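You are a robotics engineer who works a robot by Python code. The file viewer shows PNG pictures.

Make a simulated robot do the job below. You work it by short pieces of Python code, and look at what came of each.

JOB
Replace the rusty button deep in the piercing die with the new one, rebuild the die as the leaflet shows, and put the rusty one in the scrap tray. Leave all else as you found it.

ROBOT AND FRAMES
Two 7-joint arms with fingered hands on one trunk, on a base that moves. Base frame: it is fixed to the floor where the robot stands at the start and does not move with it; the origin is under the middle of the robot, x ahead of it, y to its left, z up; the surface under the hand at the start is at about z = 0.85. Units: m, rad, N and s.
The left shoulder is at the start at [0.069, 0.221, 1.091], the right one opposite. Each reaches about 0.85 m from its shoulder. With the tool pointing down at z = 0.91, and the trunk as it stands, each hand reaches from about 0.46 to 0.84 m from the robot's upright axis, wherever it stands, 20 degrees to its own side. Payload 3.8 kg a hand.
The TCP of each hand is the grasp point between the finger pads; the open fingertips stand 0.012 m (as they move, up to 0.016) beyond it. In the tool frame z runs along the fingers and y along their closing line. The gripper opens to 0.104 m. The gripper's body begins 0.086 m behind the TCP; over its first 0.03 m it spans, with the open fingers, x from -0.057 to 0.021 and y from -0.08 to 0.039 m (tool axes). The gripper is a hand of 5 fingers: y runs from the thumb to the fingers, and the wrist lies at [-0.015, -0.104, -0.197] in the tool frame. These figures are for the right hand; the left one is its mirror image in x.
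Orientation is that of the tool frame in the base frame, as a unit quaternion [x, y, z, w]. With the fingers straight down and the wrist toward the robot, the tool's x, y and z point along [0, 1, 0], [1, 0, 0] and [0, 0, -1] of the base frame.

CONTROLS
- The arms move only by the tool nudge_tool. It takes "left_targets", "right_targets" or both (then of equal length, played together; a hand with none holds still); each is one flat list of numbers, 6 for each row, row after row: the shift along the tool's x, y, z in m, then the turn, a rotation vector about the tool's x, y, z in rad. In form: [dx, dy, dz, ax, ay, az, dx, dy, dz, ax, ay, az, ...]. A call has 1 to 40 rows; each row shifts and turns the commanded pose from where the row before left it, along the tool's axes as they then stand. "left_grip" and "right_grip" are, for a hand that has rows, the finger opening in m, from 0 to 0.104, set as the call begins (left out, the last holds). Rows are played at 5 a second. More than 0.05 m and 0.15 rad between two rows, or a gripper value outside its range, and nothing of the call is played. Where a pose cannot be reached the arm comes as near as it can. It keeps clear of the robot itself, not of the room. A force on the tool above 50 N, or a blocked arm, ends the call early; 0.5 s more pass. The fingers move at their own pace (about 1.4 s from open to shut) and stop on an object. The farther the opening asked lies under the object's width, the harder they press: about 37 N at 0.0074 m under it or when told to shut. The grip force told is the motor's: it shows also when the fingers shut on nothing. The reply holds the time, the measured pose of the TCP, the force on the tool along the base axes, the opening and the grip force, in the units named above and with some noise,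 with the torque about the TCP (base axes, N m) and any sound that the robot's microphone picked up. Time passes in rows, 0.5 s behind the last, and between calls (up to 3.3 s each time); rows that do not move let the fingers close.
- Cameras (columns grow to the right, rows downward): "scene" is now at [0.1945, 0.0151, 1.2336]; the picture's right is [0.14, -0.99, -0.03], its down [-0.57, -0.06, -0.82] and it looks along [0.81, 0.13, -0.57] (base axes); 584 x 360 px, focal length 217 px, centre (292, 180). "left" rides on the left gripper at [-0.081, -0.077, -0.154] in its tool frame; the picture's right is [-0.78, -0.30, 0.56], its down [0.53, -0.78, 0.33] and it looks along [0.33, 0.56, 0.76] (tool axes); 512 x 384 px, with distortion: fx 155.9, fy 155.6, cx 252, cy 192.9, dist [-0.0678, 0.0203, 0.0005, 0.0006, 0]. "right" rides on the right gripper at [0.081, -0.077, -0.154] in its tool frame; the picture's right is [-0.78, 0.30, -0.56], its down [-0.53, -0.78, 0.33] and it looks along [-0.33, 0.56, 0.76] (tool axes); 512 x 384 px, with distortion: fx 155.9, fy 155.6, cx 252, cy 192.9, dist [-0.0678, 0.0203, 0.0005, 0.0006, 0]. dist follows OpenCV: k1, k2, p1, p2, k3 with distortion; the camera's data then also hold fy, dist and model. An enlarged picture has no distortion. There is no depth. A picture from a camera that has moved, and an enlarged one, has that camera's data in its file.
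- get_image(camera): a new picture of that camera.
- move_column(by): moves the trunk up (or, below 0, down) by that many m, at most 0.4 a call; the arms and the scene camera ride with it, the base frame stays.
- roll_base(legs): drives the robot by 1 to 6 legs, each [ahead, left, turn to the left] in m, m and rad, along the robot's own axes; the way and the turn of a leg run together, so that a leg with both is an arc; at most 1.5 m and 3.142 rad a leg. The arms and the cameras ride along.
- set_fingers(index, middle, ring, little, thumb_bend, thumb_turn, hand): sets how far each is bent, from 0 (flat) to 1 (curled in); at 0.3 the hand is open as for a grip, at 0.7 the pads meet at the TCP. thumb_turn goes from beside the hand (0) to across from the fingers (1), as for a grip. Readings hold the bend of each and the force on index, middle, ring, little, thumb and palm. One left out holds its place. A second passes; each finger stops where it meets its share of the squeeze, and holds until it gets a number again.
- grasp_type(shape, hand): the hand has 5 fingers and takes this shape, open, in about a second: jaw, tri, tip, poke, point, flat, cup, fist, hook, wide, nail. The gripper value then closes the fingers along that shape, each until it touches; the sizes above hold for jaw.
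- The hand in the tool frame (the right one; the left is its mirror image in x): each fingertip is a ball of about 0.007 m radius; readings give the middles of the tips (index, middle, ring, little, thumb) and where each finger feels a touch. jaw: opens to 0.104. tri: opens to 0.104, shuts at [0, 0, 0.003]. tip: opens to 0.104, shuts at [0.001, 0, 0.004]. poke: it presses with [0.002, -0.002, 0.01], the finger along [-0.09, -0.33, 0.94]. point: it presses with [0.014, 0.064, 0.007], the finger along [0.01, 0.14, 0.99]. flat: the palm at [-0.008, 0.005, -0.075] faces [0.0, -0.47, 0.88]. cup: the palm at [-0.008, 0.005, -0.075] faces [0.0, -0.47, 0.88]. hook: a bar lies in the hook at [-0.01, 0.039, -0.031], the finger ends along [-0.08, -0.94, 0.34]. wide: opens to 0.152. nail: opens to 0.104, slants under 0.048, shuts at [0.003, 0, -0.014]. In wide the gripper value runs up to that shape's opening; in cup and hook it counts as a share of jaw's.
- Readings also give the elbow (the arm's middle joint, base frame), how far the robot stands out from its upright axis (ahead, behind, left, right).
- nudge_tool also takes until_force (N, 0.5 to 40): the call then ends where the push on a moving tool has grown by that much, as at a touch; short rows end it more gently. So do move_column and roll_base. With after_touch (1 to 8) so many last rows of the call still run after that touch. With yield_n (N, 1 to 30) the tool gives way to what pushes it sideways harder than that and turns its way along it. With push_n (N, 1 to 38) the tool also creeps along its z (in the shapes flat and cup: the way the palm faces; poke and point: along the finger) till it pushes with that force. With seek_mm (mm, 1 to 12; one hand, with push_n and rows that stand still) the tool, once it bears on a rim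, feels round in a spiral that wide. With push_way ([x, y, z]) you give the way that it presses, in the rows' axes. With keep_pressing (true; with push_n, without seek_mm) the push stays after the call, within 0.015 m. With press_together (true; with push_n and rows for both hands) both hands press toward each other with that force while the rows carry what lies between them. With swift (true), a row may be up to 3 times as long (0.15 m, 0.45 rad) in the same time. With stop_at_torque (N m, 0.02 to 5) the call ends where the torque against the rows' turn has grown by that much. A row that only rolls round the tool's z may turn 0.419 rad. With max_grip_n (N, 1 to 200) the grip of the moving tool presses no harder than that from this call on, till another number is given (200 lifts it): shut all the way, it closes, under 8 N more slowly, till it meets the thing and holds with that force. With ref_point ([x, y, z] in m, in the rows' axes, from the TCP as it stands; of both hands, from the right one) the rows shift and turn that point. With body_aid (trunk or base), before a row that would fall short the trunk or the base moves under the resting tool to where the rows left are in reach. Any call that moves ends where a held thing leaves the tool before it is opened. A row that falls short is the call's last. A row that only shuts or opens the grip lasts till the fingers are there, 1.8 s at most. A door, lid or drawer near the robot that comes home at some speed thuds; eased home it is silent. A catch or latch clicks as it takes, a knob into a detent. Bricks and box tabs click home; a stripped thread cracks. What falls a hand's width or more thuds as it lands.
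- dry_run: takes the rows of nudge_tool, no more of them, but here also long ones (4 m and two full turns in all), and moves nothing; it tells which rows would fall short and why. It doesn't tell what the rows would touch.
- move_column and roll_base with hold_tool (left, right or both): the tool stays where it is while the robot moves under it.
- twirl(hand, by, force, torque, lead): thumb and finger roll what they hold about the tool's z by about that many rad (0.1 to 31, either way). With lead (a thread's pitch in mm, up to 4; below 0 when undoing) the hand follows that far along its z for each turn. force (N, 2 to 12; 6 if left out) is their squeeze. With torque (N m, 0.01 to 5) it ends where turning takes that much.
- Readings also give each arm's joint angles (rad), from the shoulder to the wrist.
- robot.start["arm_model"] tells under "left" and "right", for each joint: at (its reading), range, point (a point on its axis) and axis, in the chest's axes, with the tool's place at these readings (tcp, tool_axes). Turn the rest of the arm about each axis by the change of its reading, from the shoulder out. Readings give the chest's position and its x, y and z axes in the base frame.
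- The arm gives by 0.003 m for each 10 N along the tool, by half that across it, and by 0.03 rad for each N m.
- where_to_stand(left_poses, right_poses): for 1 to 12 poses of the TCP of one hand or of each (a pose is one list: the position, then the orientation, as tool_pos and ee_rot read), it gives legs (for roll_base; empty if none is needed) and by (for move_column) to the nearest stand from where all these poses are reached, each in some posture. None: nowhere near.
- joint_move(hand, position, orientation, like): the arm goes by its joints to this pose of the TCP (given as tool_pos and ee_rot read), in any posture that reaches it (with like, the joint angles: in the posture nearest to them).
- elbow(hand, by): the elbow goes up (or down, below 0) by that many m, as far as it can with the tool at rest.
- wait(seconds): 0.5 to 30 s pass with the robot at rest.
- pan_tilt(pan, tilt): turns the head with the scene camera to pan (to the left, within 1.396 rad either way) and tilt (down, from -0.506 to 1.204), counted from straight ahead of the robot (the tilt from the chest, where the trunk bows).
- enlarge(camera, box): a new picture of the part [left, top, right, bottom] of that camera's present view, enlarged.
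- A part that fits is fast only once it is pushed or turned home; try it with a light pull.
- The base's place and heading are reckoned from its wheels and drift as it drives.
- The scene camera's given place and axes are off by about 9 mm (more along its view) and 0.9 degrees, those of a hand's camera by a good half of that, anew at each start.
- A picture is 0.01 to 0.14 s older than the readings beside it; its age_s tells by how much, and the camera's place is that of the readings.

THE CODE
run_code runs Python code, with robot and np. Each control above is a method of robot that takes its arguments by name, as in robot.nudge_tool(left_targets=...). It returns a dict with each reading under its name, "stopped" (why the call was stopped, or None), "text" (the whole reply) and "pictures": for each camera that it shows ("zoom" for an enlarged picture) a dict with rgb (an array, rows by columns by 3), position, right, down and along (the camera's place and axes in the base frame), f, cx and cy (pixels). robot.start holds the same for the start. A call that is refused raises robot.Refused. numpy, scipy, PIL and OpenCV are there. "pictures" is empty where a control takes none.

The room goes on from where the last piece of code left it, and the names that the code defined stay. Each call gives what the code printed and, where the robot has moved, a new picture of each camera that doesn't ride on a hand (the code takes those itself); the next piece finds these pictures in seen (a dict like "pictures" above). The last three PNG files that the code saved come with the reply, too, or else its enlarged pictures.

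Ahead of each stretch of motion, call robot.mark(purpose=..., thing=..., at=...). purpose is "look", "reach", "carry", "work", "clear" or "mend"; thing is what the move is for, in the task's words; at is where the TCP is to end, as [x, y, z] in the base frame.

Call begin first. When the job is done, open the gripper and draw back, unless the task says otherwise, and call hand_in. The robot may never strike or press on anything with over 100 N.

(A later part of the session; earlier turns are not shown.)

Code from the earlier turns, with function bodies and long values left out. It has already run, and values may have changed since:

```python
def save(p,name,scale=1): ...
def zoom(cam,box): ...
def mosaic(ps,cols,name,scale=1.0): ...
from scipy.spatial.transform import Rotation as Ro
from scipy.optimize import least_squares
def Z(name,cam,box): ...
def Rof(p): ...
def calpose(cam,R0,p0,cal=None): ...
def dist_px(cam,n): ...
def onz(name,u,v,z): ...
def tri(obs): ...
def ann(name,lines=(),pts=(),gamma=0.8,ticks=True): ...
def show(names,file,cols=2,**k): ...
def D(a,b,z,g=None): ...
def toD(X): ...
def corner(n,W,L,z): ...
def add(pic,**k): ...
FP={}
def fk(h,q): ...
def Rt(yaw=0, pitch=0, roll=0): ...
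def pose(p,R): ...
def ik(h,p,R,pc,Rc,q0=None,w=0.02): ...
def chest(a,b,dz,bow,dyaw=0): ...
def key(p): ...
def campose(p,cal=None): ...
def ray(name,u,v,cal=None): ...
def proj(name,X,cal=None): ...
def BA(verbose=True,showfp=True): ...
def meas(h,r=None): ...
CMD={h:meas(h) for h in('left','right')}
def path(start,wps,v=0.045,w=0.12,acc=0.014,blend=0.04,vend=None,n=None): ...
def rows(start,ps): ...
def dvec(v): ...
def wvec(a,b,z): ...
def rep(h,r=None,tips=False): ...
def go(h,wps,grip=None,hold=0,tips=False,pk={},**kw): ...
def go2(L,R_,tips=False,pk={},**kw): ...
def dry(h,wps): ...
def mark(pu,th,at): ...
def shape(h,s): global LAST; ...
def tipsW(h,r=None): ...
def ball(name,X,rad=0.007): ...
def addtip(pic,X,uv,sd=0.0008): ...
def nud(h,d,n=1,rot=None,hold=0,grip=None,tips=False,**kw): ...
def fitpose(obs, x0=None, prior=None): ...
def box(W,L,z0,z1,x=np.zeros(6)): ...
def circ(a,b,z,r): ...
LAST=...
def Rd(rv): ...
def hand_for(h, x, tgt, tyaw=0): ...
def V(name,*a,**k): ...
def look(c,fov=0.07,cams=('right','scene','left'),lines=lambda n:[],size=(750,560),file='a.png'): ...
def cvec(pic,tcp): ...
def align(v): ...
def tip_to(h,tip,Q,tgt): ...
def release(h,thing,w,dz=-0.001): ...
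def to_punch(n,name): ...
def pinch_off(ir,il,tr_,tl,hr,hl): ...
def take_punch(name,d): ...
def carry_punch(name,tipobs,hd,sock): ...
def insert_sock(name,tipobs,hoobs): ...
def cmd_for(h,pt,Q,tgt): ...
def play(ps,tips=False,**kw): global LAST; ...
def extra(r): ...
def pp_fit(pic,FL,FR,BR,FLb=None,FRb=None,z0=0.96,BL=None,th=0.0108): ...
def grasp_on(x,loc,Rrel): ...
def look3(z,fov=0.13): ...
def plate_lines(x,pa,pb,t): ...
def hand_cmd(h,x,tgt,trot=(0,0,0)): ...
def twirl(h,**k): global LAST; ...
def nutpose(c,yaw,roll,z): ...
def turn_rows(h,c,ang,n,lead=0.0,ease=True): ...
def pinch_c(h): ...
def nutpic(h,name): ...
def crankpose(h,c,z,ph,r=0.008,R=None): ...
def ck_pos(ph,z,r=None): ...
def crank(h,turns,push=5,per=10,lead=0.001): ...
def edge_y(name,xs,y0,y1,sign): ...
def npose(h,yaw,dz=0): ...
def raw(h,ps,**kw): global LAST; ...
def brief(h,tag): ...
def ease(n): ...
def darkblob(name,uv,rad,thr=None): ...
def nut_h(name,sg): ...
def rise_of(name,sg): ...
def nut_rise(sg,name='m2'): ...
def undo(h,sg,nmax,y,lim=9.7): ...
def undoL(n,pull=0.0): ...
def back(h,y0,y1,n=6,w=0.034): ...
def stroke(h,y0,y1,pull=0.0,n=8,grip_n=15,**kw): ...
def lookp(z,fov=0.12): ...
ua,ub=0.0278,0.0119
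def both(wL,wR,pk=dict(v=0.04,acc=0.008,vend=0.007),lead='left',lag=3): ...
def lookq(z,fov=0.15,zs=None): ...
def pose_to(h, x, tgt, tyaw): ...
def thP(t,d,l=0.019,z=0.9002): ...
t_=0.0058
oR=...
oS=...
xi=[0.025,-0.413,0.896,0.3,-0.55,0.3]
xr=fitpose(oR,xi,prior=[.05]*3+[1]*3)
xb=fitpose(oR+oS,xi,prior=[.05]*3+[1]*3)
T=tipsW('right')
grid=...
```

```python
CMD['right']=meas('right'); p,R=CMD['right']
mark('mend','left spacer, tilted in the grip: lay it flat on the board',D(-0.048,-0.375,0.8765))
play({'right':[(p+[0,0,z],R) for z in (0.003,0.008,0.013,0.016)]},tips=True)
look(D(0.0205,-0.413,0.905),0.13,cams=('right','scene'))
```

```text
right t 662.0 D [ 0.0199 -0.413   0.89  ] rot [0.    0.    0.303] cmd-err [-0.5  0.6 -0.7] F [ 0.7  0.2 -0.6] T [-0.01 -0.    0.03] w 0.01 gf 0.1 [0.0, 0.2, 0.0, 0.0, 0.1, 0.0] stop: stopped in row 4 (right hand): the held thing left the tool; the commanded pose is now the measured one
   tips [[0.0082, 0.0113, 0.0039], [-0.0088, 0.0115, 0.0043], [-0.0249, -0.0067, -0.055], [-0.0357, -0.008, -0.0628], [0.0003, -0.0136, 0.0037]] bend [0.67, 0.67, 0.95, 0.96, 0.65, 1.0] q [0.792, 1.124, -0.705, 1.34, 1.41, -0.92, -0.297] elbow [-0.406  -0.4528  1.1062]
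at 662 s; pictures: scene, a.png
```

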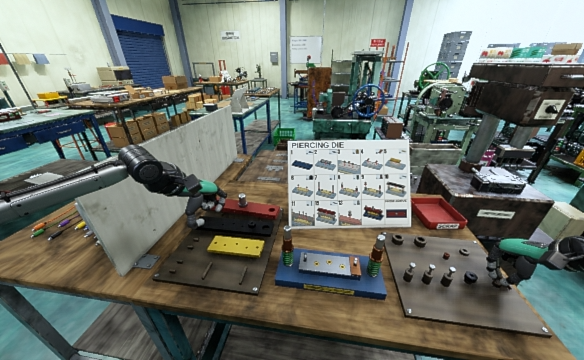

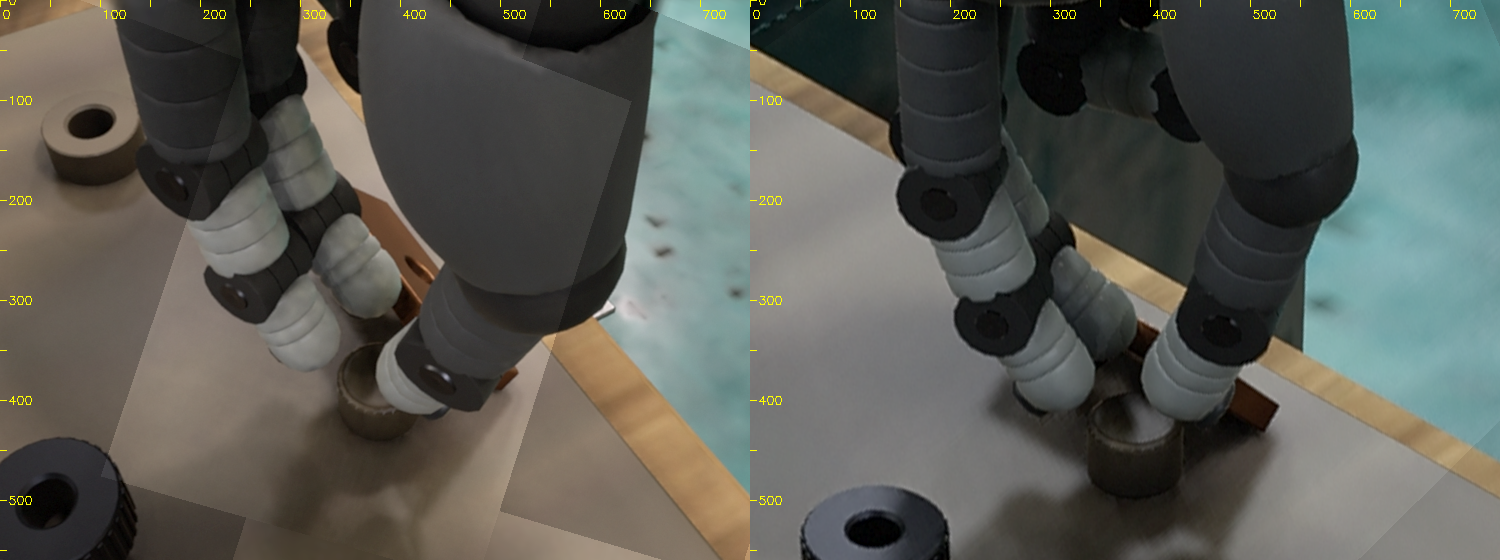

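```python
look(D(0.0205,-0.43,0.87),0.16,cams=('right','scene'),size=(750,750))
print(LAST['text'][:1500])
```

```text
time_s: 662.0
left_tool_pos: [0.78, 0.3974, 0.9981]
left_ee_rot: [0.886, 0.463, -0.002, 0.002]
left_force: [0.5, -0.1, 0.1]
left_wrist_torque: [0.0, -0.01, 0.0]
left_width: 0.0437
left_gripper_force: 0.0
left_shape: nail
left_bend: [0.62, 0.93, 0.95, 0.96, 0.4, 1.0]
left_finger forces: [0.0, 0.0, 0.1, 0.1, 0.1, 0.0]
left_fingertips: [[-0.0006, 0.0287, -0.0141], [0.0093, -0.0039, -0.0482], [0.0248, -0.0062, -0.0551], [0.0363, -0.0075, -0.0626], [-0.001, -0.0295, -0.015]]
left_joint angles: [1.445, 1.215, -1.337, 1.785, 1.33, -0.995, 0.304]
left_elbow: [0.4694, 0.7012, 1.1806]
right_tool_pos: [0.583, -0.2988, 0.89]
right_ee_rot: [0.707, 0.707, 0.0, 0.0]
right_force: [0.7, 0.0, -0.6]
right_wrist_torque: [-0.01, 0.0, 0.03]
right_width: 0.01
right_gripper_force: 0.1
right_shape: tri
right_bend: [0.67, 0.67, 0.95, 0.96, 0.65, 1.0]
right_finger forces: [0.0, 0.2, 0.0, 0.0, 0.1, 0.0]
right_fingertips: [[0.0082, 0.0113, 0.0039], [-0.0088, 0.0115, 0.0043], [-0.0249, -0.0067, -0.055], [-0.0357, -0.008, -0.0628], [0.0003, -0.0136, 0.0037]]
right_joint angles: [0.792, 1.124, -0.705, 1.34, 1.41, -0.92, -0.297]
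right_elbow: [0.1646, -0.2099, 1.1062]
right joints allow a turn about the tool's z of: [2.618, -0.873]
trunk travel left (down, up): [-0.277, 0.18]
robot x, y, heading: [0.1724, 0.287, -0.301]
stands out: [0.622, 0.381, 0.553, 0.539]
chest position: [0.165, 0.2887, 1.2057]
chest axes: [[0.9514, -0.2957, -0.0865], [0.2968, 0.9549, 0.0], [0.0826, -0.0257, 0.9962]]
head pan, tilt: [0.1
at 662 s; pictures: a.png
```

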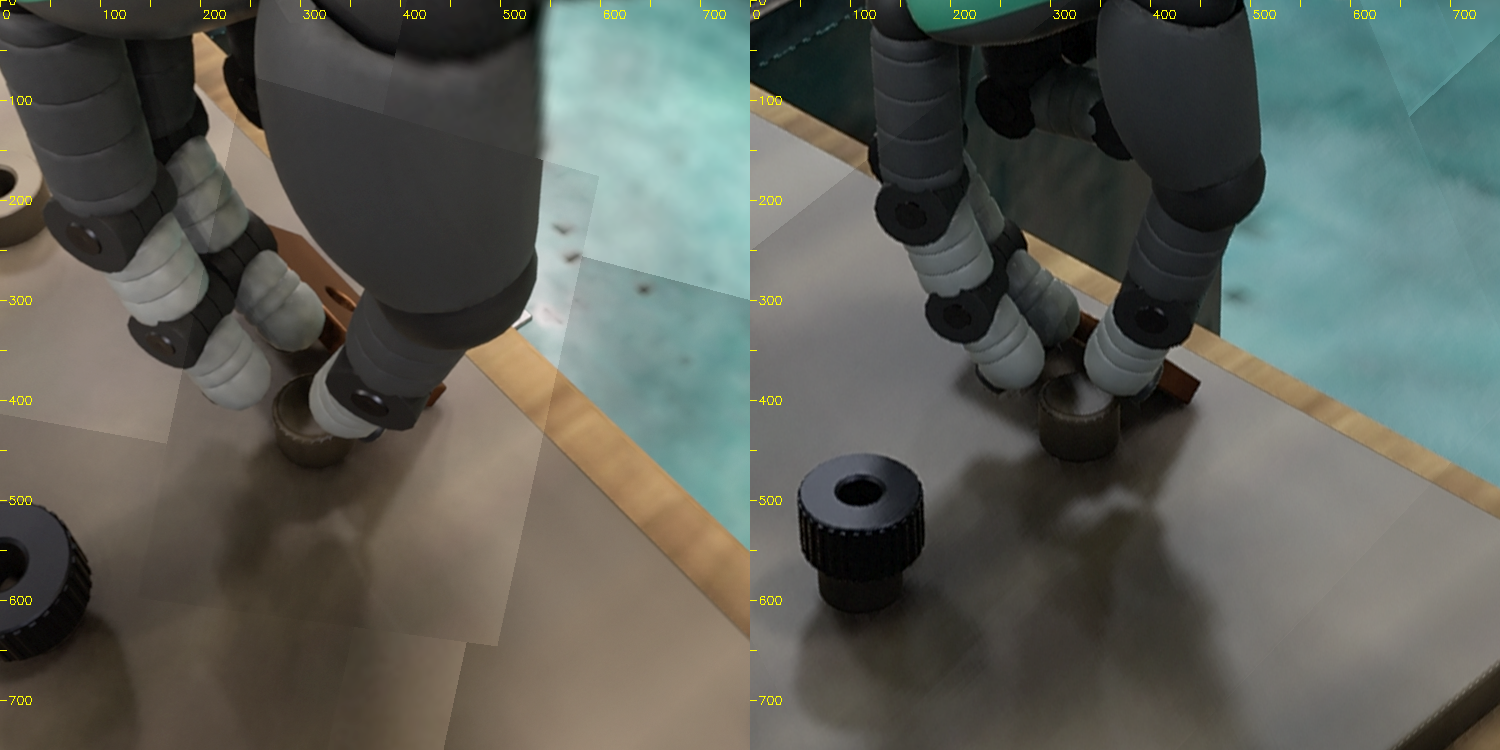

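```python
c=D(0.027,-0.43,0.872)
V('vr','right',c,0.075,(750,750),maxtiles=6); V('vs','scene',c,0.075,(750,750),maxtiles=4)
mosaic([ann('vr',gamma=.5),ann('vs',gamma=.5)],2,'a.png')
```

```text
at 662 s; pictures: a.png
```

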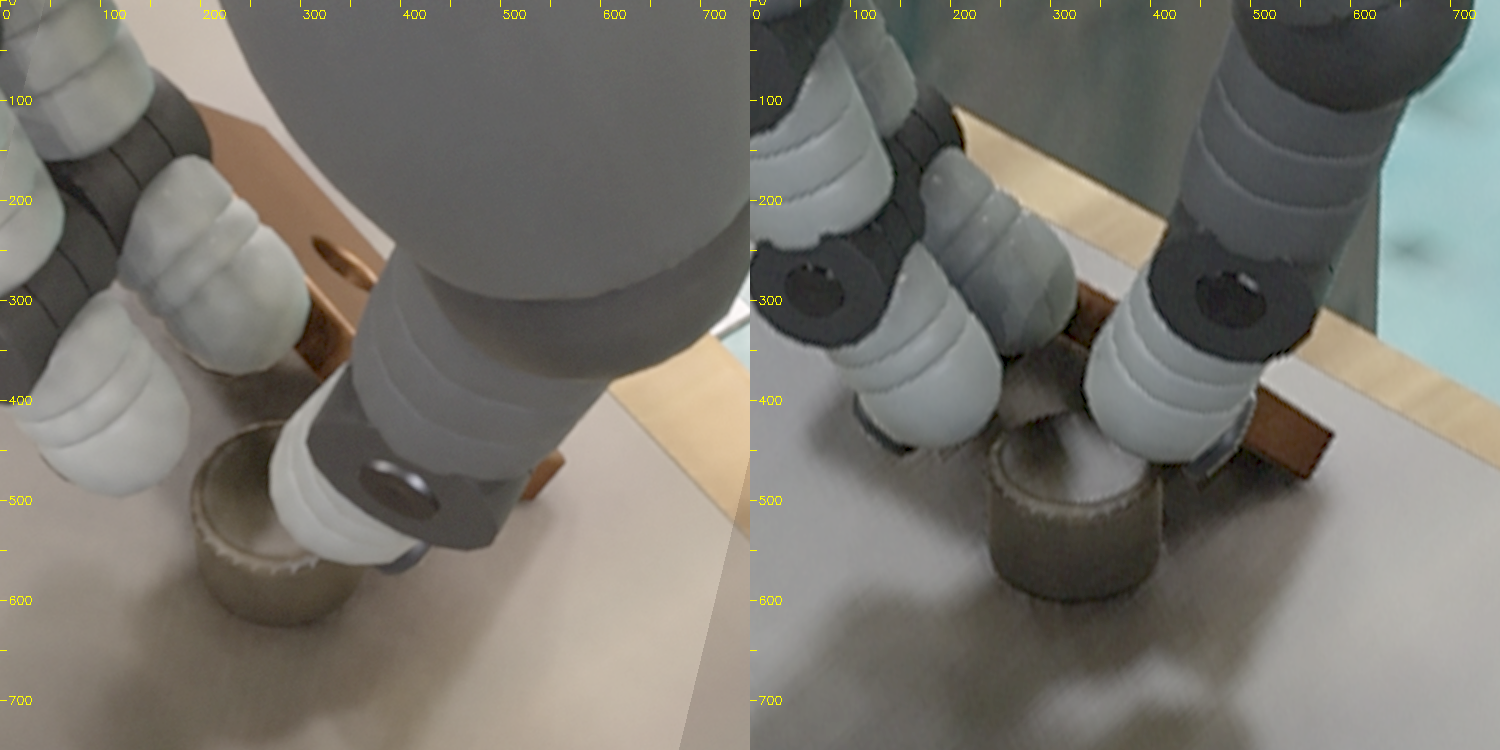

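```python
oR=[('vr',(-ua,ub,0),566,460),('vr',(-ua,ub,-t_),531,502),('vr',(ua,-ub,0),264,126),('vr',(0,0,0),346,263)]
oS=[('vs',(-ua,ub,0),584,434),('vs',(-ua,ub,-t_),560,480)]
xb=fitpose(oR+oS,[0.027,-0.43,0.875,0.85,0,0.3],prior=[.05]*3+[1]*3)
Rs=Ro.from_rotvec(xb[3:]).as_matrix(); print('long',Rs[:,0],'wide',Rs[:,1],'n',Rs[:,2])
for sa_ in (1,-1):
    for sb_ in (1,-1):
        print(sa_,sb_,(xb[:3]+Rs@[sa_*ua,sb_*ub,0]).round(4),(xb[:3]+Rs@[sa_*ua,sb_*ub,-t_]).round(4))
T=tipsW('right'); print([toD(t).round(4) for t in T])
print(toD(tri([('vr',275,497),('vs',325,458)])[0]))
mosaic([ann(n,gamma=.5,lines=box(ua,ub,-t_,0,xb)+[ball(n,T[i]) for i in (0,1,4)]) for n in ('vr','vs')],2,'a.png')
```

```text
pose [ 0.0403 -0.4412  0.8658  0.4742 -0.0185  0.3488] res [ -7.5  -0.2   5.6   0.8 -21.1  -5.5  42.6  14.2 -14.6  -6.9  -6.    1.2]
long [0.9408 0.3247 0.0977] wide [-0.3332  0.8317  0.4441] n [ 0.0629 -0.4504  0.8906]
1 1 [ 0.0624 -0.4223  0.8738] [ 0.0621 -0.4197  0.8686]
1 -1 [ 0.0704 -0.4421  0.8632] [ 0.07   -0.4395  0.8581]
-1 1 [ 0.0101 -0.4404  0.8684] [ 0.0098 -0.4377  0.8632]
-1 -1 [ 0.0181 -0.4601  0.8578] [ 0.0177 -0.4575  0.8526]
[array([ 0.0282, -0.4018,  0.8861]), array([ 0.0335, -0.418 ,  0.8857]), array([ 0.0209, -0.4388,  0.945 ]), array([ 0.0229, -0.4495,  0.9528]), array([ 0.0068, -0.4168,  0.8863])]
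[ 0.0181 -0.4127  0.8763]
at 662 s; pictures: a.png
```

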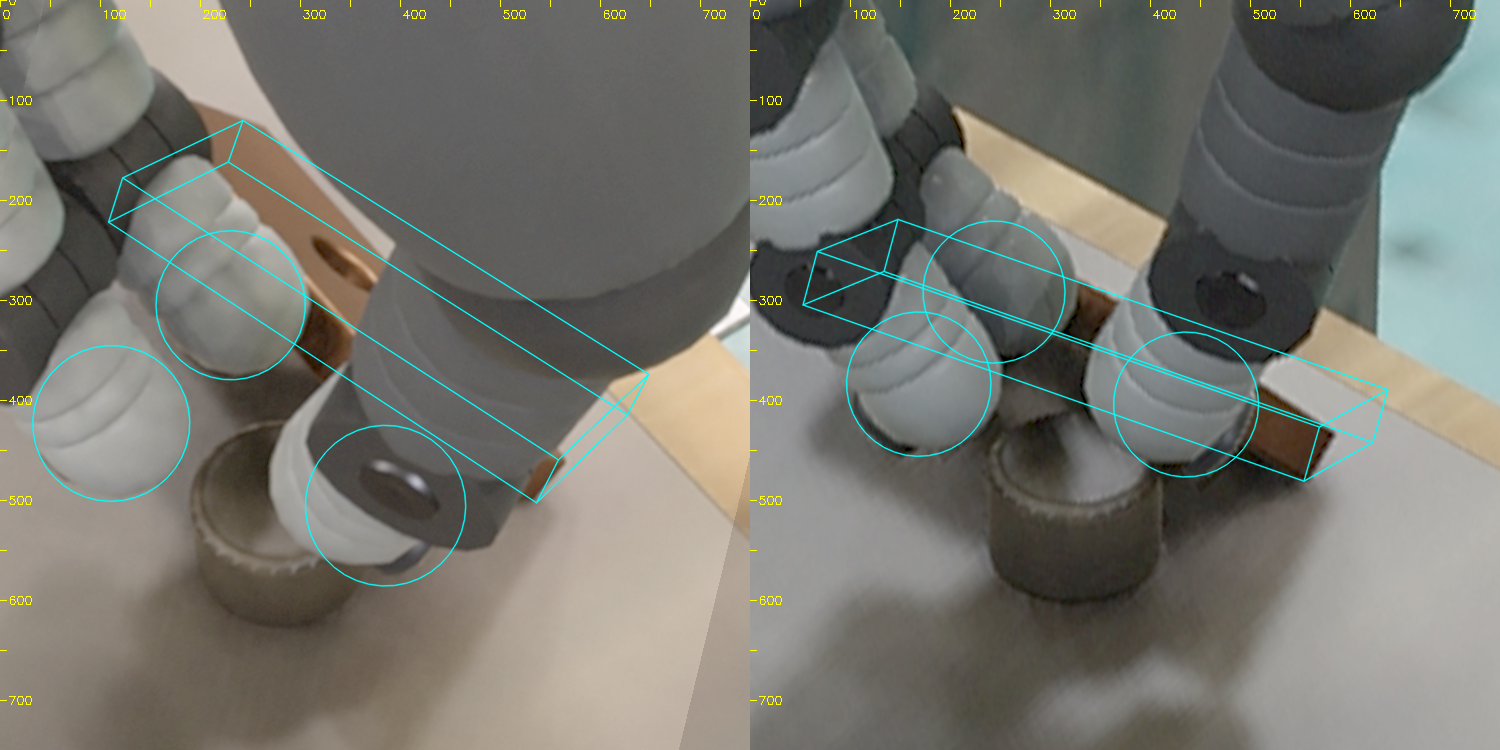

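```python
def fitpl(pts,lns,x0,prior=(.05,.05,.05,1,1,1),quiet=False):
    W=lambda x,l: D(*(Ro.from_rotvec(x[3:]).apply(np.array(l,float))+x[:3]))
    x0=np.array(x0,float)
    def res(x):
        r=[]
        for p,l,u,v in pts: r+=list(proj(p,W(x,l))-[u,v])
        for p,l1,l2,u,v in lns:
            A,B=proj(p,W(x,l1)),proj(p,W(x,l2)); d=(B-A)/np.linalg.norm(B-A); r.append(d[0]*(v-A[1])-d[1]*(u-A[0]))
        return np.r_[r,(x-x0)/np.array(prior)]
    s=least_squares(res,x0,x_scale=1e-3)
    if not quiet: print('pose',s.x.round(4),'res',s.fun[:-6].round(1))
    return s.x,s.cost
TL=((-ua,ub,0),(ua,ub,0)); BL=((-ua,ub,-t_),(ua,ub,-t_)); TR=((-ua,-ub,0),(ua,-ub,0)); TF=((ua,ub,0),(ua,-ub,0))
lns=[('vr',*TL,305,280),('vr',*TL,352,335),('vr',*BL,295,345),('vr',*BL,322,380),('vr',*TR,392,250),('vr',*TF,190,102),('vs',*TL,325,280),('vs',*TL,505,385),('vs',*BL,315,335),('vs',*BL,495,447)]
best=None
for pts in (oR+oS,[o for o in oR if o[1][0]!=-ua]+oS):
  for r0 in ([0.85,0,0.3],[0.6,-0.4,0.3],[0.6,-0.3,0.0]):
    x,cst=fitpl(pts,lns,[0.027,-0.43,0.875]+r0)
    if best is None or cst<best[1]: best=(x,cst)
xb=best[0]; Rs=Ro.from_rotvec(xb[3:]).as_matrix(); print('long',Rs[:,0],'wide',Rs[:,1],'n',Rs[:,2])
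for sa_ in (1,-1):
    for sb_ in (1,-1):
        print(sa_,sb_,(xb[:3]+Rs@[sa_*ua,sb_*ub,0]).round(4),(xb[:3]+Rs@[sa_*ua,sb_*ub,-t_]).round(4))
mosaic([ann(n,gamma=.5,lines=box(ua,ub,-t_,0,xb)) for n in ('vr','vs')],2,'a.png')
```

```text
pose [ 0.0363 -0.4375  0.8722  0.7126 -0.1048  0.3401] res [ -8.1  16.7  -6.5  19.2 -33.6 -15.2  35.8  16.9  -8.7 -16.4  -9.9  -9.7  -5.  -18.5  -7.7 -17.9  -9.  -15.9  12.8  -1.9  17.1  -3.5]
pose [ 0.0363 -0.4375  0.8722  0.7126 -0.1048  0.3401] res [ -8.1  16.7  -6.5  19.2 -33.6 -15.2  35.8  16.9  -8.7 -16.4  -9.9  -9.7  -5.  -18.5  -7.7 -17.9  -9.  -15.9  12.8  -1.9  17.1  -3.5]
pose [ 0.0363 -0.4375  0.8722  0.7126 -0.1048  0.3401] res [ -8.1  16.7  -6.5  19.2 -33.6 -15.2  35.8  16.9  -8.7 -16.4  -9.9  -9.7  -5.  -18.5  -7.7 -17.9  -9.  -15.9  12.8  -1.9  17.1  -3.5]
pose [ 0.0321 -0.4346  0.8766  0.7485 -0.153   0.2769] res [-20.8 -18.4  36.8  29.8 -10.2  -8.8 -15.6  -3.5   0.2  -7.3   2.2  -4.3  -2.3  -9.7  -1.1  -0.2   5.    0.2]
pose [ 0.0321 -0.4346  0.8766  0.7485 -0.153   0.2769] res [-20.8 -18.4  36.8  29.8 -10.2  -8.8 -15.6  -3.5   0.2  -7.3   2.2  -4.3  -2.3  -9.7  -1.1  -0.2   5.    0.2]
pose [ 0.0321 -0.4346  0.8766  0.7485 -0.153   0.2769] res [-20.8 -18.4  36.8  29.8 -10.2  -8.8 -15.6  -3.5   0.2  -7.3   2.2  -4.3  -2.3  -9.7  -1.1  -0.2   5.    0.2]
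long [0.9527 0.1932 0.2347] wide [-0.3016  0.6987  0.6488] n [-0.0386 -0.6889  0.7239]
1 1 [ 0.055  -0.4209  0.8908] [ 0.0552 -0.4169  0.8866]
1 -1 [ 0.0622 -0.4375  0.8754] [ 0.0624 -0.4335  0.8712]
-1 1 [ 0.002  -0.4317  0.8778] [ 0.0023 -0.4277  0.8736]
-1 -1 [ 0.0092 -0.4483  0.8623] [ 0.0094 -0.4443  0.8581]
at 662 s; pictures: a.png
```

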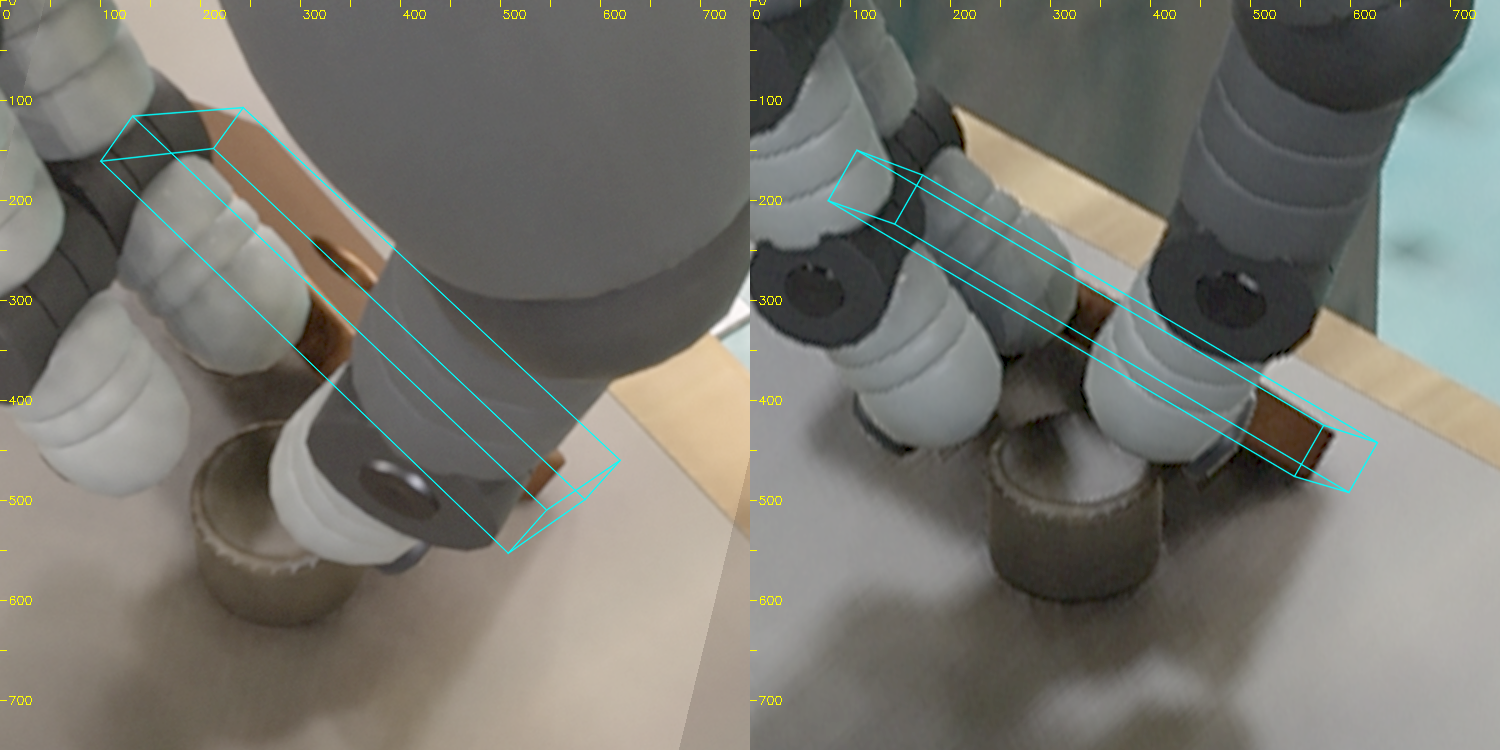

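```python
pts=[('vr',(-ua,-ub,0),566,460),('vr',(-ua,-ub,-t_),531,502),('vr',(ua,-ub,0),264,126),('vr',(0,0,0),346,263),('vs',(-ua,-ub,0),584,434),('vs',(-ua,-ub,-t_),560,480)]
lns=[('vr',*TL,305,280),('vr',*TL,352,335),('vr',*BL,295,345),('vr',*BL,322,380),('vr',*TR,392,250),('vr',*TF,190,102),('vs',*TL,325,280),('vs',*BL,315,335)]
xb,cst=fitpl(pts,lns,[0.035,-0.432,0.875,0.7,-0.1,0.0])
Rs=Ro.from_rotvec(xb[3:]).as_matrix(); print('long',Rs[:,0],'wide',Rs[:,1],'n',Rs[:,2])
for sa_ in (1,-1):
    for sb_ in (1,-1):
        print(sa_,sb_,(xb[:3]+Rs@[sa_*ua,sb_*ub,0]).round(4),(xb[:3]+Rs@[sa_*ua,sb_*ub,-t_]).round(4))
print('board edge',[toD(onz('vs',*uv,0.862)).round(4) for uv in [(320,238),(750,468),(560,365)]],[toD(onz('vr',*uv,0.862)).round(4) for uv in [(612,390),(748,540)]])
print('table edge',[toD(onz('vs',*uv,0.85)).round(4) for uv in [(210,108),(745,392)]])
mosaic([ann(n,gamma=.5,lines=box(ua,ub,-t_,0,xb)) for n in ('vr','vs')],2,'a.png')
```

```text
pose [ 0.0378 -0.4341  0.8757  0.8333  0.006  -0.0068] res [ 6.3  0.2  5.   0.1  2.1 -0.7  0.7  1.3 -1.7 -3.7 -6.6  0.5 -2.7 -3.7  4.1  2.   8.8  4.3 -1.4  4.2]
long [ 1.     -0.0037 -0.008 ] wide [0.0084 0.6724 0.7402] n [ 0.0026 -0.7402  0.6724]
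1 1 [ 0.0657 -0.4262  0.8843] [ 0.0656 -0.4219  0.8804]
1 -1 [ 0.0655 -0.4422  0.8667] [ 0.0654 -0.4379  0.8628]
-1 1 [ 0.0101 -0.426   0.8848] [ 0.0101 -0.4217  0.8809]
-1 -1 [ 0.0099 -0.442   0.8671] [ 0.0099 -0.4377  0.8632]
board edge [array([ 0.0561, -0.4531,  0.862 ]), array([-0.0023, -0.4538,  0.862 ]), array([ 0.0231, -0.4537,  0.862 ])] [array([ 0.0167, -0.4534,  0.862 ]), array([-0.0054, -0.4528,  0.862 ])]
table edge [array([ 0.0924, -0.4744,  0.85  ]), array([ 0.0162, -0.4752,  0.85  ])]
at 662 s; pictures: a.png
```

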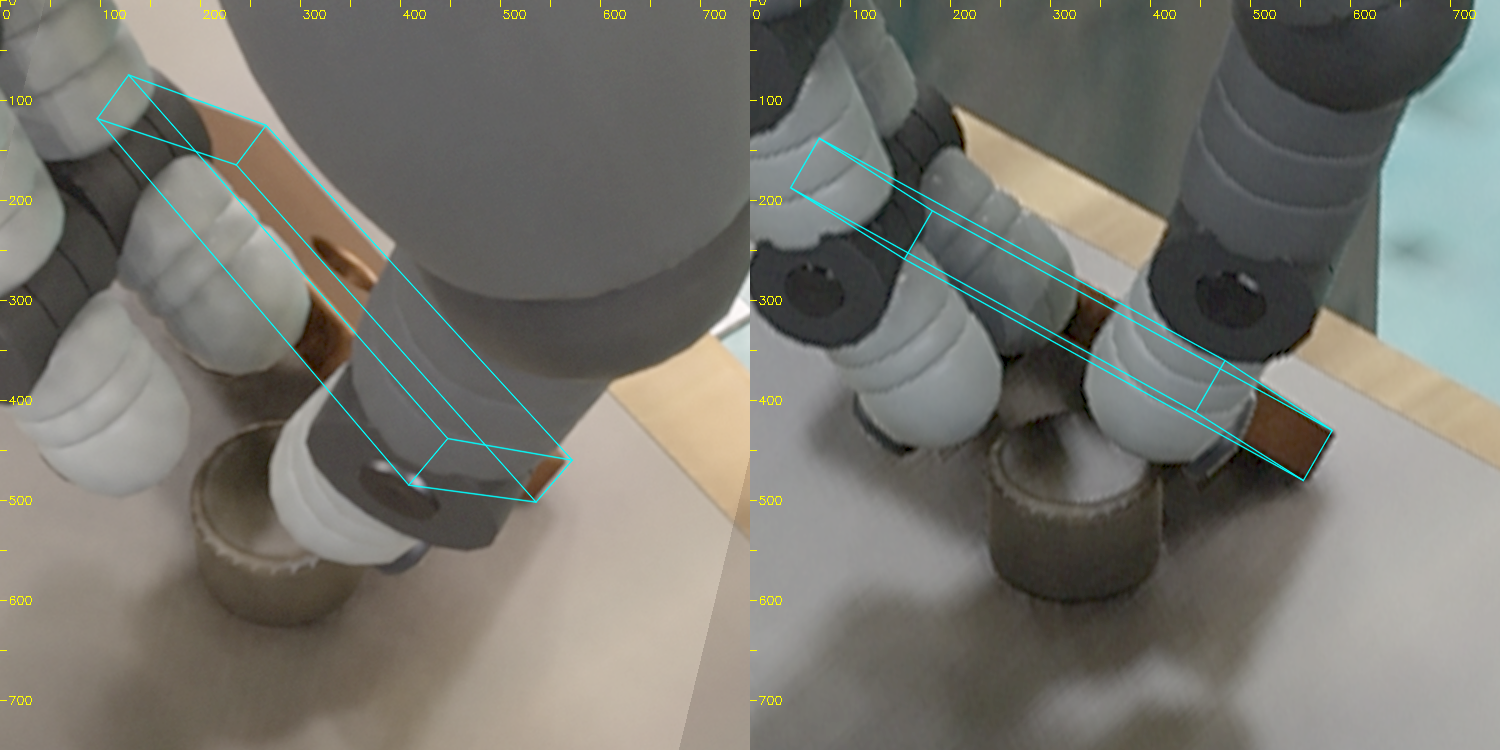

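```python
CMD['right']=meas('right'); p,R=CMD['right']
mark('mend','left spacer leaning by the pedestal: push it clear so it lies flat',D(0.066,-0.432,0.88))
th=np.array([-0.0007,-0.0445,0.002]); Rq=Rt(0.05,0.10)
def thq(a,b,z): return D(a,b,z)-Rq@th
ps=[(p+wvec(0,0.001,0.0005),R),(p+wvec(0,0.003,0.002),R),(p+wvec(0.001,0.005,0.004),R),(p+wvec(0.003,0.005,0.007),R)]
ps+=path(ps[-1],[(thq(-0.006,-0.432,0.893),Rq),(thq(-0.006,-0.432,0.880),Rq)],v=0.012,acc=0.004,vend=0.003,blend=0.01,w=0.1)
play({'right':ps},right_grip=0.074,tips=True)
c=D(0.03,-0.43,0.872)
V('vr','right',c,0.12,(750,750),maxtiles=6); V('vs','scene',c,0.12,(750,750),maxtiles=4)
T=tipsW('right'); print([toD(t).round(4) for t in T])
mosaic([ann('vr',gamma=.6),ann('vs',gamma=.6)],2,'a.png')
```

```text
right t 664.6 D [ 0.0373 -0.4295  0.8854] rot [ 0.002 -0.098  0.051] cmd-err [-0.7 -0.4 -1. ] F [-0.3  0.5 -0.2] T [ 0.01 -0.05  0.02] w 0.0746 gf 0.0 [0.0, 0.0, 0.0, 0.1, 0.0, 0.1] stop: None
   tips [[0.0092, 0.0438, 0.0046], [-0.0099, 0.0442, 0.0038], [-0.0249, -0.0067, -0.055], [-0.0357, -0.008, -0.0628], [-0.0003, -0.0458, 0.0033]] bend [0.42, 0.42, 0.95, 0.96, 0.41, 0.99] q [0.735, 1.145, -0.705, 1.391, 1.192, -0.757, 0.075] elbow [-0.4126 -0.4566  1.1028]
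[array([ 0.0808, -0.418 ,  0.8851]), array([ 0.0821, -0.4371,  0.886 ]), array([ 0.0265, -0.4549,  0.9395]), array([ 0.025 , -0.4658,  0.9471]), array([-0.0079, -0.4321,  0.8776])]
at 665 s; pictures: scene, a.png
```

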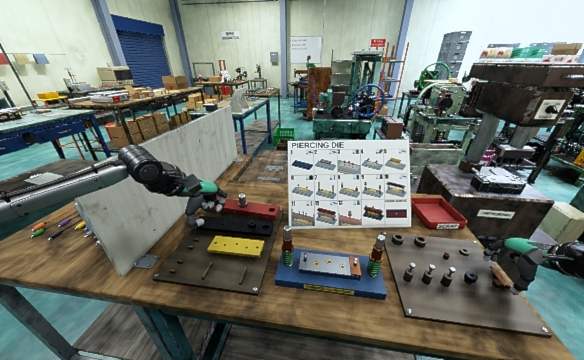

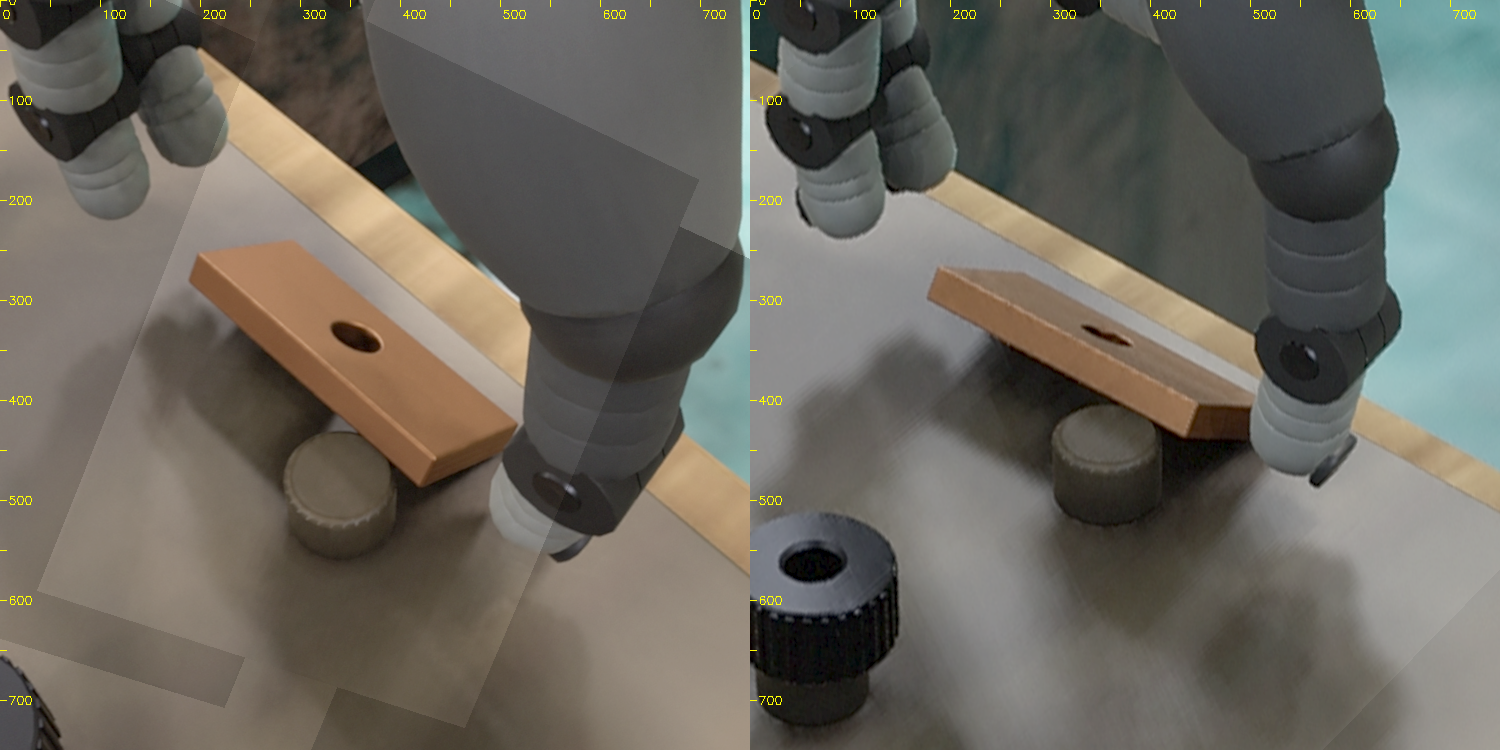

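```python
pts=[('vr',(ua,ub,0),200,255),('vr',(ua,ub,-t_),188,279),('vr',(ua,-ub,0),293,240),('vr',(-ua,-ub,0),518,426),('vr',(-ua,ub,0),433,461),('vr',(-ua,ub,-t_),421,487),('vr',(0,0,0),357,337),
('vs',(ua,ub,0),188,268),('vs',(ua,ub,-t_),177,298),('vs',(ua,-ub,0),278,272),('vs',(-ua,ub,0),448,405),('vs',(-ua,ub,-t_),437,438),('vs',(0,0,0),357,335)]
xb,cst=fitpl(pts,[],[0.035,-0.432,0.875,0.6,0,0.0])
Rs=Ro.from_rotvec(xb[3:]).as_matrix()
for sa_ in (1,-1):
    for sb_ in (1,-1):
        print(sa_,sb_,(xb[:3]+Rs@[sa_*ua,sb_*ub,0]).round(4),(xb[:3]+Rs@[sa_*ua,sb_*ub,-t_]).round(4))
print('ped',toD(tri([('vr',337,472),('vs',356,435)])[0]),'board under ped',toD(onz('vs',356,525-33,0.863)))
fc=xb[:3]+Rs@[-ua,0,-t_/2]; print('near face centre',fc)
```

```text
pose [ 0.0353 -0.4314  0.8759  0.5522  0.0202  0.0059] res [-3.1 -7.  -1.7 -1.2  3.7 -2.9  9.3  0.9  5.  -0.8  0.9  3.7  2.3 -1.1 -1.4 -0.2 -2.3  2.9 -3.6  4.  -3.6 -0.8 -5.4  0.4 -0.2  3.1]
1 1 [ 0.0631 -0.421   0.8816] [ 0.063  -0.418   0.8767]
1 -1 [ 0.0631 -0.4413  0.8691] [ 0.063  -0.4382  0.8642]
-1 1 [ 0.0075 -0.4216  0.8826] [ 0.0074 -0.4186  0.8777]
-1 -1 [ 0.0075 -0.4419  0.8701] [ 0.0074 -0.4388  0.8652]
ped [ 0.0182 -0.4123  0.8763] board under ped [ 0.0195 -0.4142  0.863 ]
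near face centre [ 0.0075 -0.4302  0.8739]
at 665 s; pictures: none, as the robot has not moved
```

```python
p,R=CMD['right']
go('right',[(p+wvec(0.005,-0.0003,-0.0035),R),(p+wvec(0.034,-0.0003,-0.0045),R)],pk=dict(v=0.005,acc=0.003,vend=0.003,blend=0.003),until_force=4,tips=True)
c=D(0.055,-0.428,0.87)
V('vr','right',c,0.12,(750,750),maxtiles=6); V('vs','scene',c,0.12,(750,750),maxtiles=4)
T=tipsW('right'); print([toD(t).round(4) for t in T])
mosaic([ann('vr',gamma=.6),ann('vs',gamma=.6)],2,'a.png')
```

```text
right t 666.8 D [ 0.0723 -0.4304  0.8814] rot [ 0.003 -0.097  0.051] cmd-err [ 0.6 -0.9 -0.2] F [-0.6 -0.8  2. ] T [ 0.02  0.06 -0.02] w 0.0748 gf 0.0 [0.0, 0.1, 0.0, 0.1, 1.1, 0.0] stop: None
   tips [[0.0092, 0.0438, 0.0046], [-0.0099, 0.0442, 0.0038], [-0.0249, -0.0067, -0.055], [-0.0357, -0.008, -0.0628], [-0.0001, -0.0462, 0.0036]] bend [0.42, 0.42, 0.95, 0.96, 0.41, 0.99] q [0.846, 1.002, -0.717, 1.204, 1.173, -0.796, -0.03] elbow [-0.3771 -0.4343  1.0924]
   > right_touch: [-, -, -, -, [-0.0022, -0.0468, 0.01]]
[array([ 0.1159, -0.419 ,  0.8811]), array([ 0.1172, -0.4381,  0.8819]), array([ 0.0617, -0.456 ,  0.9355]), array([ 0.0602, -0.4669,  0.9431]), array([ 0.0268, -0.4329,  0.8733])]
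at 667 s; pictures: scene, a.png
```

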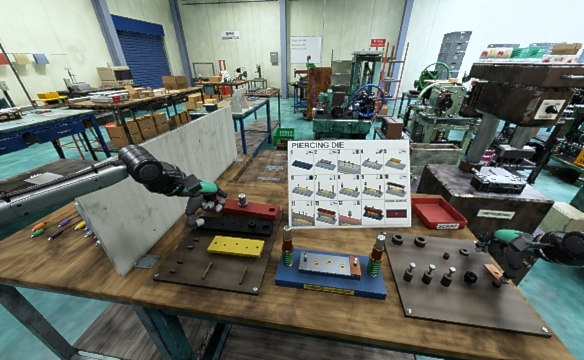

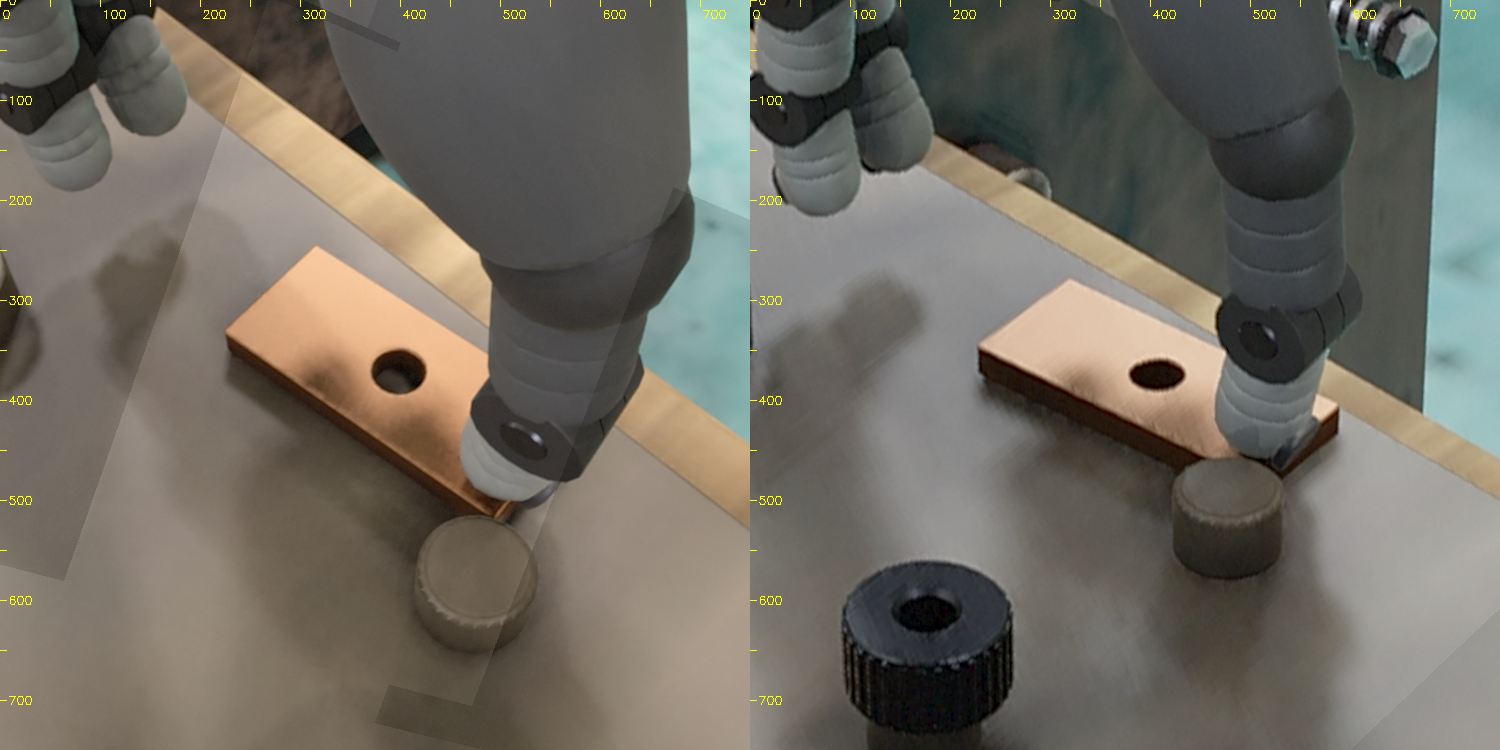

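```python
pR=[('vr',(ua,ub,0),226,333),('vr',(ua,ub,-t_),228,351),('vr',(ua,-ub,0),317,246),('vr',(-ua,ub,0),499,513),('vr',(0,0,0),398,371)]
pS=[('vs',(ua,ub,0),229,348),('vs',(ua,ub,-t_),230,375),('vs',(ua,-ub,0),320,279),('vs',(-ua,-ub,0),588,408),('vs',(-ua,-ub,-t_),588,434),('vs',(0,0,0),407,374)]
for pts in (pR,pS,pR+pS):
    xb,cst=fitpl(pts,[],[0.05,-0.432,0.867,0,0,0.1],prior=(.05,.05,.05,1e-4,1e-4,1))
for z in (0.866,0.868): print(z,toD(onz('vr',398,371,z)),toD(onz('vs',407,374,z)))
print(toD(FP['boltR_BR']),toD(FP['boltR_FL']))
p,R=meas('right'); CMD['right']=(p,R)
for yw in (xb[5]-np.pi/2,xb[5]+np.pi/2):
    wps=[(p+[0,0,0.03],R),(D(xb[0],xb[1],0.895),Rt(yw)),(D(xb[0],xb[1],0.853),Rt(yw))]
    print(yw); dry('right',wps)
```

```text
pose [ 0.055  -0.4338  0.8653  0.      0.      0.1271] res [-0.2 -0.6  1.5  0.7 -2.   0.1 -0.9  1.   1.5 -1.3]
pose [ 0.0577 -0.4382  0.863  -0.     -0.      0.1034] res [-0.2 -1.5 -0.6 -0.1  0.6  1.3  0.5 -2.1 -0.4  0.6  0.2  2. ]
pose [ 0.0533 -0.433   0.8679  0.      0.      0.1124] res [ 2.3 -3.2  4.  -1.5  3.3 -2.8  3.4  5.1  6.1 -1.2 -5.3 -0.4 -5.7  1.3 -4.4  1.2 -0.1 -2.3 -1.   0.7 -2.6  2.4]
0.866 [ 0.0547 -0.4331  0.866 ] [ 0.0553 -0.4356  0.866 ]
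0.868 [ 0.0538 -0.4321  0.868 ] [ 0.0534 -0.4337  0.868 ]
[ 0.1732 -0.4479  0.8627] [-0.081  -0.1792  0.864 ]
-1.458414519006917
every row is in reach
right fingertips at the last pose, as now bent (base frame): [[0.609, -0.372, 0.85], [0.591, -0.369, 0.85], [0.585, -0.316, 0.909], [0.574, -0.312, 0.915], [0.617, -0.282, 0.85]]
1.683178134582876
right hand would fall short: row 10, 11, 12, 13, 14, 15, 16, 17 (row 10: the arm is stretched; short by 0.001 m and 0.105 rad; the last pose is in reach with the trunk moved by -0.2 m; with body_aid the robot looks for a place from which the rows are in reach)
right fingertips at the last pose, as now bent (base frame): [[0.608, -0.282, 0.85], [0.625, -0.286, 0.85], [0.631, -0.339, 0.909], [0.642, -0.342, 0.916], [0.6, -0.372, 0.851]]
at 667 s; pictures: scene
```

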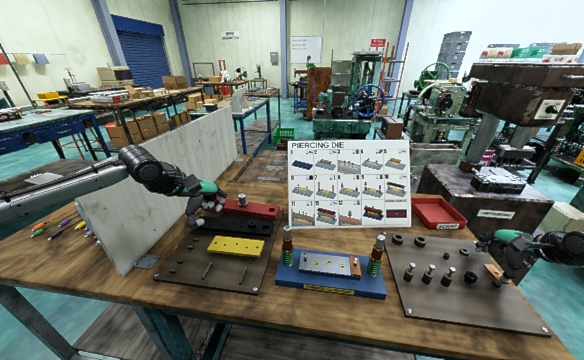

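```python
xs2=np.array([0.0545,-0.4335,0.8665,0,0,0.12]); Rn=Rt(xs2[5]-np.pi/2)
tm=np.array([0.0025,0.0,-0.0145])   # middle between the nail tips, right hand
def nailP(a,b,z,R): return D(a,b,z)-R@tm
mark('mend','left spacer flat on the board: nail pinch across its width',nailP(xs2[0],xs2[1],0.868,Rn))
p,R=CMD['right']
go('right',[(p+[0,0,0.02],R),(nailP(xs2[0],xs2[1]+0.001,0.925,Rn),Rn)],pk=dict(v=0.045,w=0.14,acc=0.012,blend=0.015))
shape('right','nail')
go('right',[(nailP(xs2[0],xs2[1]+0.001,0.882,Rn),Rn)],pk=dict(v=0.012,acc=0.004,vend=0.003),grip=0.031,hold=1,tips=True)
c=D(xs2[0],xs2[1],0.872)
V('vr','right',c,0.09,(750,750),maxtiles=6); V('vs','scene',c,0.09,(750,750),maxtiles=4)
T=tipsW('right'); print([toD(t).round(4) for t in T])
mosaic([ann(n,gamma=.6,lines=box(ua,ub,-t_,0,xs2)+[ball(n,T[i]) for i in (0,4)]) for n in ('vr','vs')],2,'a.png')
```

```text
right t 670.1 D [ 0.0512 -0.4324  0.9118] rot [ 0.    -0.003 -1.45 ] cmd-err [-0.8  0.4  1.3] F [0.4 0.3 0.3] T [0.02 0.01 0.01] w 0.0741 gf 0.1 [0.2, 0.1, 0.0, 0.0, 0.0, 0.0] stop: None
right t 671.0 D [ 0.0512 -0.4324  0.9116] rot [-0.002  0.001 -1.448] cmd-err [-0.5  0.2  0.6] F [-0.8  0.4 -0.1] T [-0.01  0.02 -0.01] w 0.0948 gf 0.1 [0.0, 0.0, 0.1, 0.1, 0.0, 0.0] stop: None
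   tips [[0.0006, 0.0563, 0.0023], [-0.009, -0.0043, -0.0443], [-0.0249, -0.0067, -0.055], [-0.0357, -0.008, -0.0628], [0.0, -0.0591, 0.0006]] bend [0.31, 0.91, 0.95, 0.96, 0.35, 0.98] q [1.066, 0.675, -0.754, 1.082, 0.323, -1.703, 1.545] elbow [-0.3042 -0.3674  1.0867]
right t 673.3 D [ 0.0519 -0.4315  0.8672] rot [-0.003 -0.    -1.448] cmd-err [-0.1  1.3 -0.3] F [ 0.3 -0.1  0.6] T [ 0.01  0.   -0.01] w 0.0309 gf 0.1 [0.0, 0.0, 0.0, 0.1, 0.1, 0.0] stop: None
   tips [[0.0018, 0.0219, -0.0136], [-0.0085, -0.0043, -0.0474], [-0.0249, -0.0067, -0.055], [-0.0357, -0.008, -0.0628], [0.0023, -0.024, -0.0158]] bend [0.7, 0.93, 0.95, 0.96, 0.5, 1.0] q [1.018, 0.642, -0.759, 1.018, 0.3, -1.618, 1.578] elbow [-0.3034 -0.3595  1.0727]
[array([ 0.0564, -0.453 ,  0.8808]), array([ 0.043 , -0.4281,  0.9146]), array([ 0.0265, -0.4277,  0.9222]), array([ 0.0156, -0.4277,  0.93  ]), array([ 0.0513, -0.4073,  0.8829])]
at 673 s; pictures: scene, a.png
```

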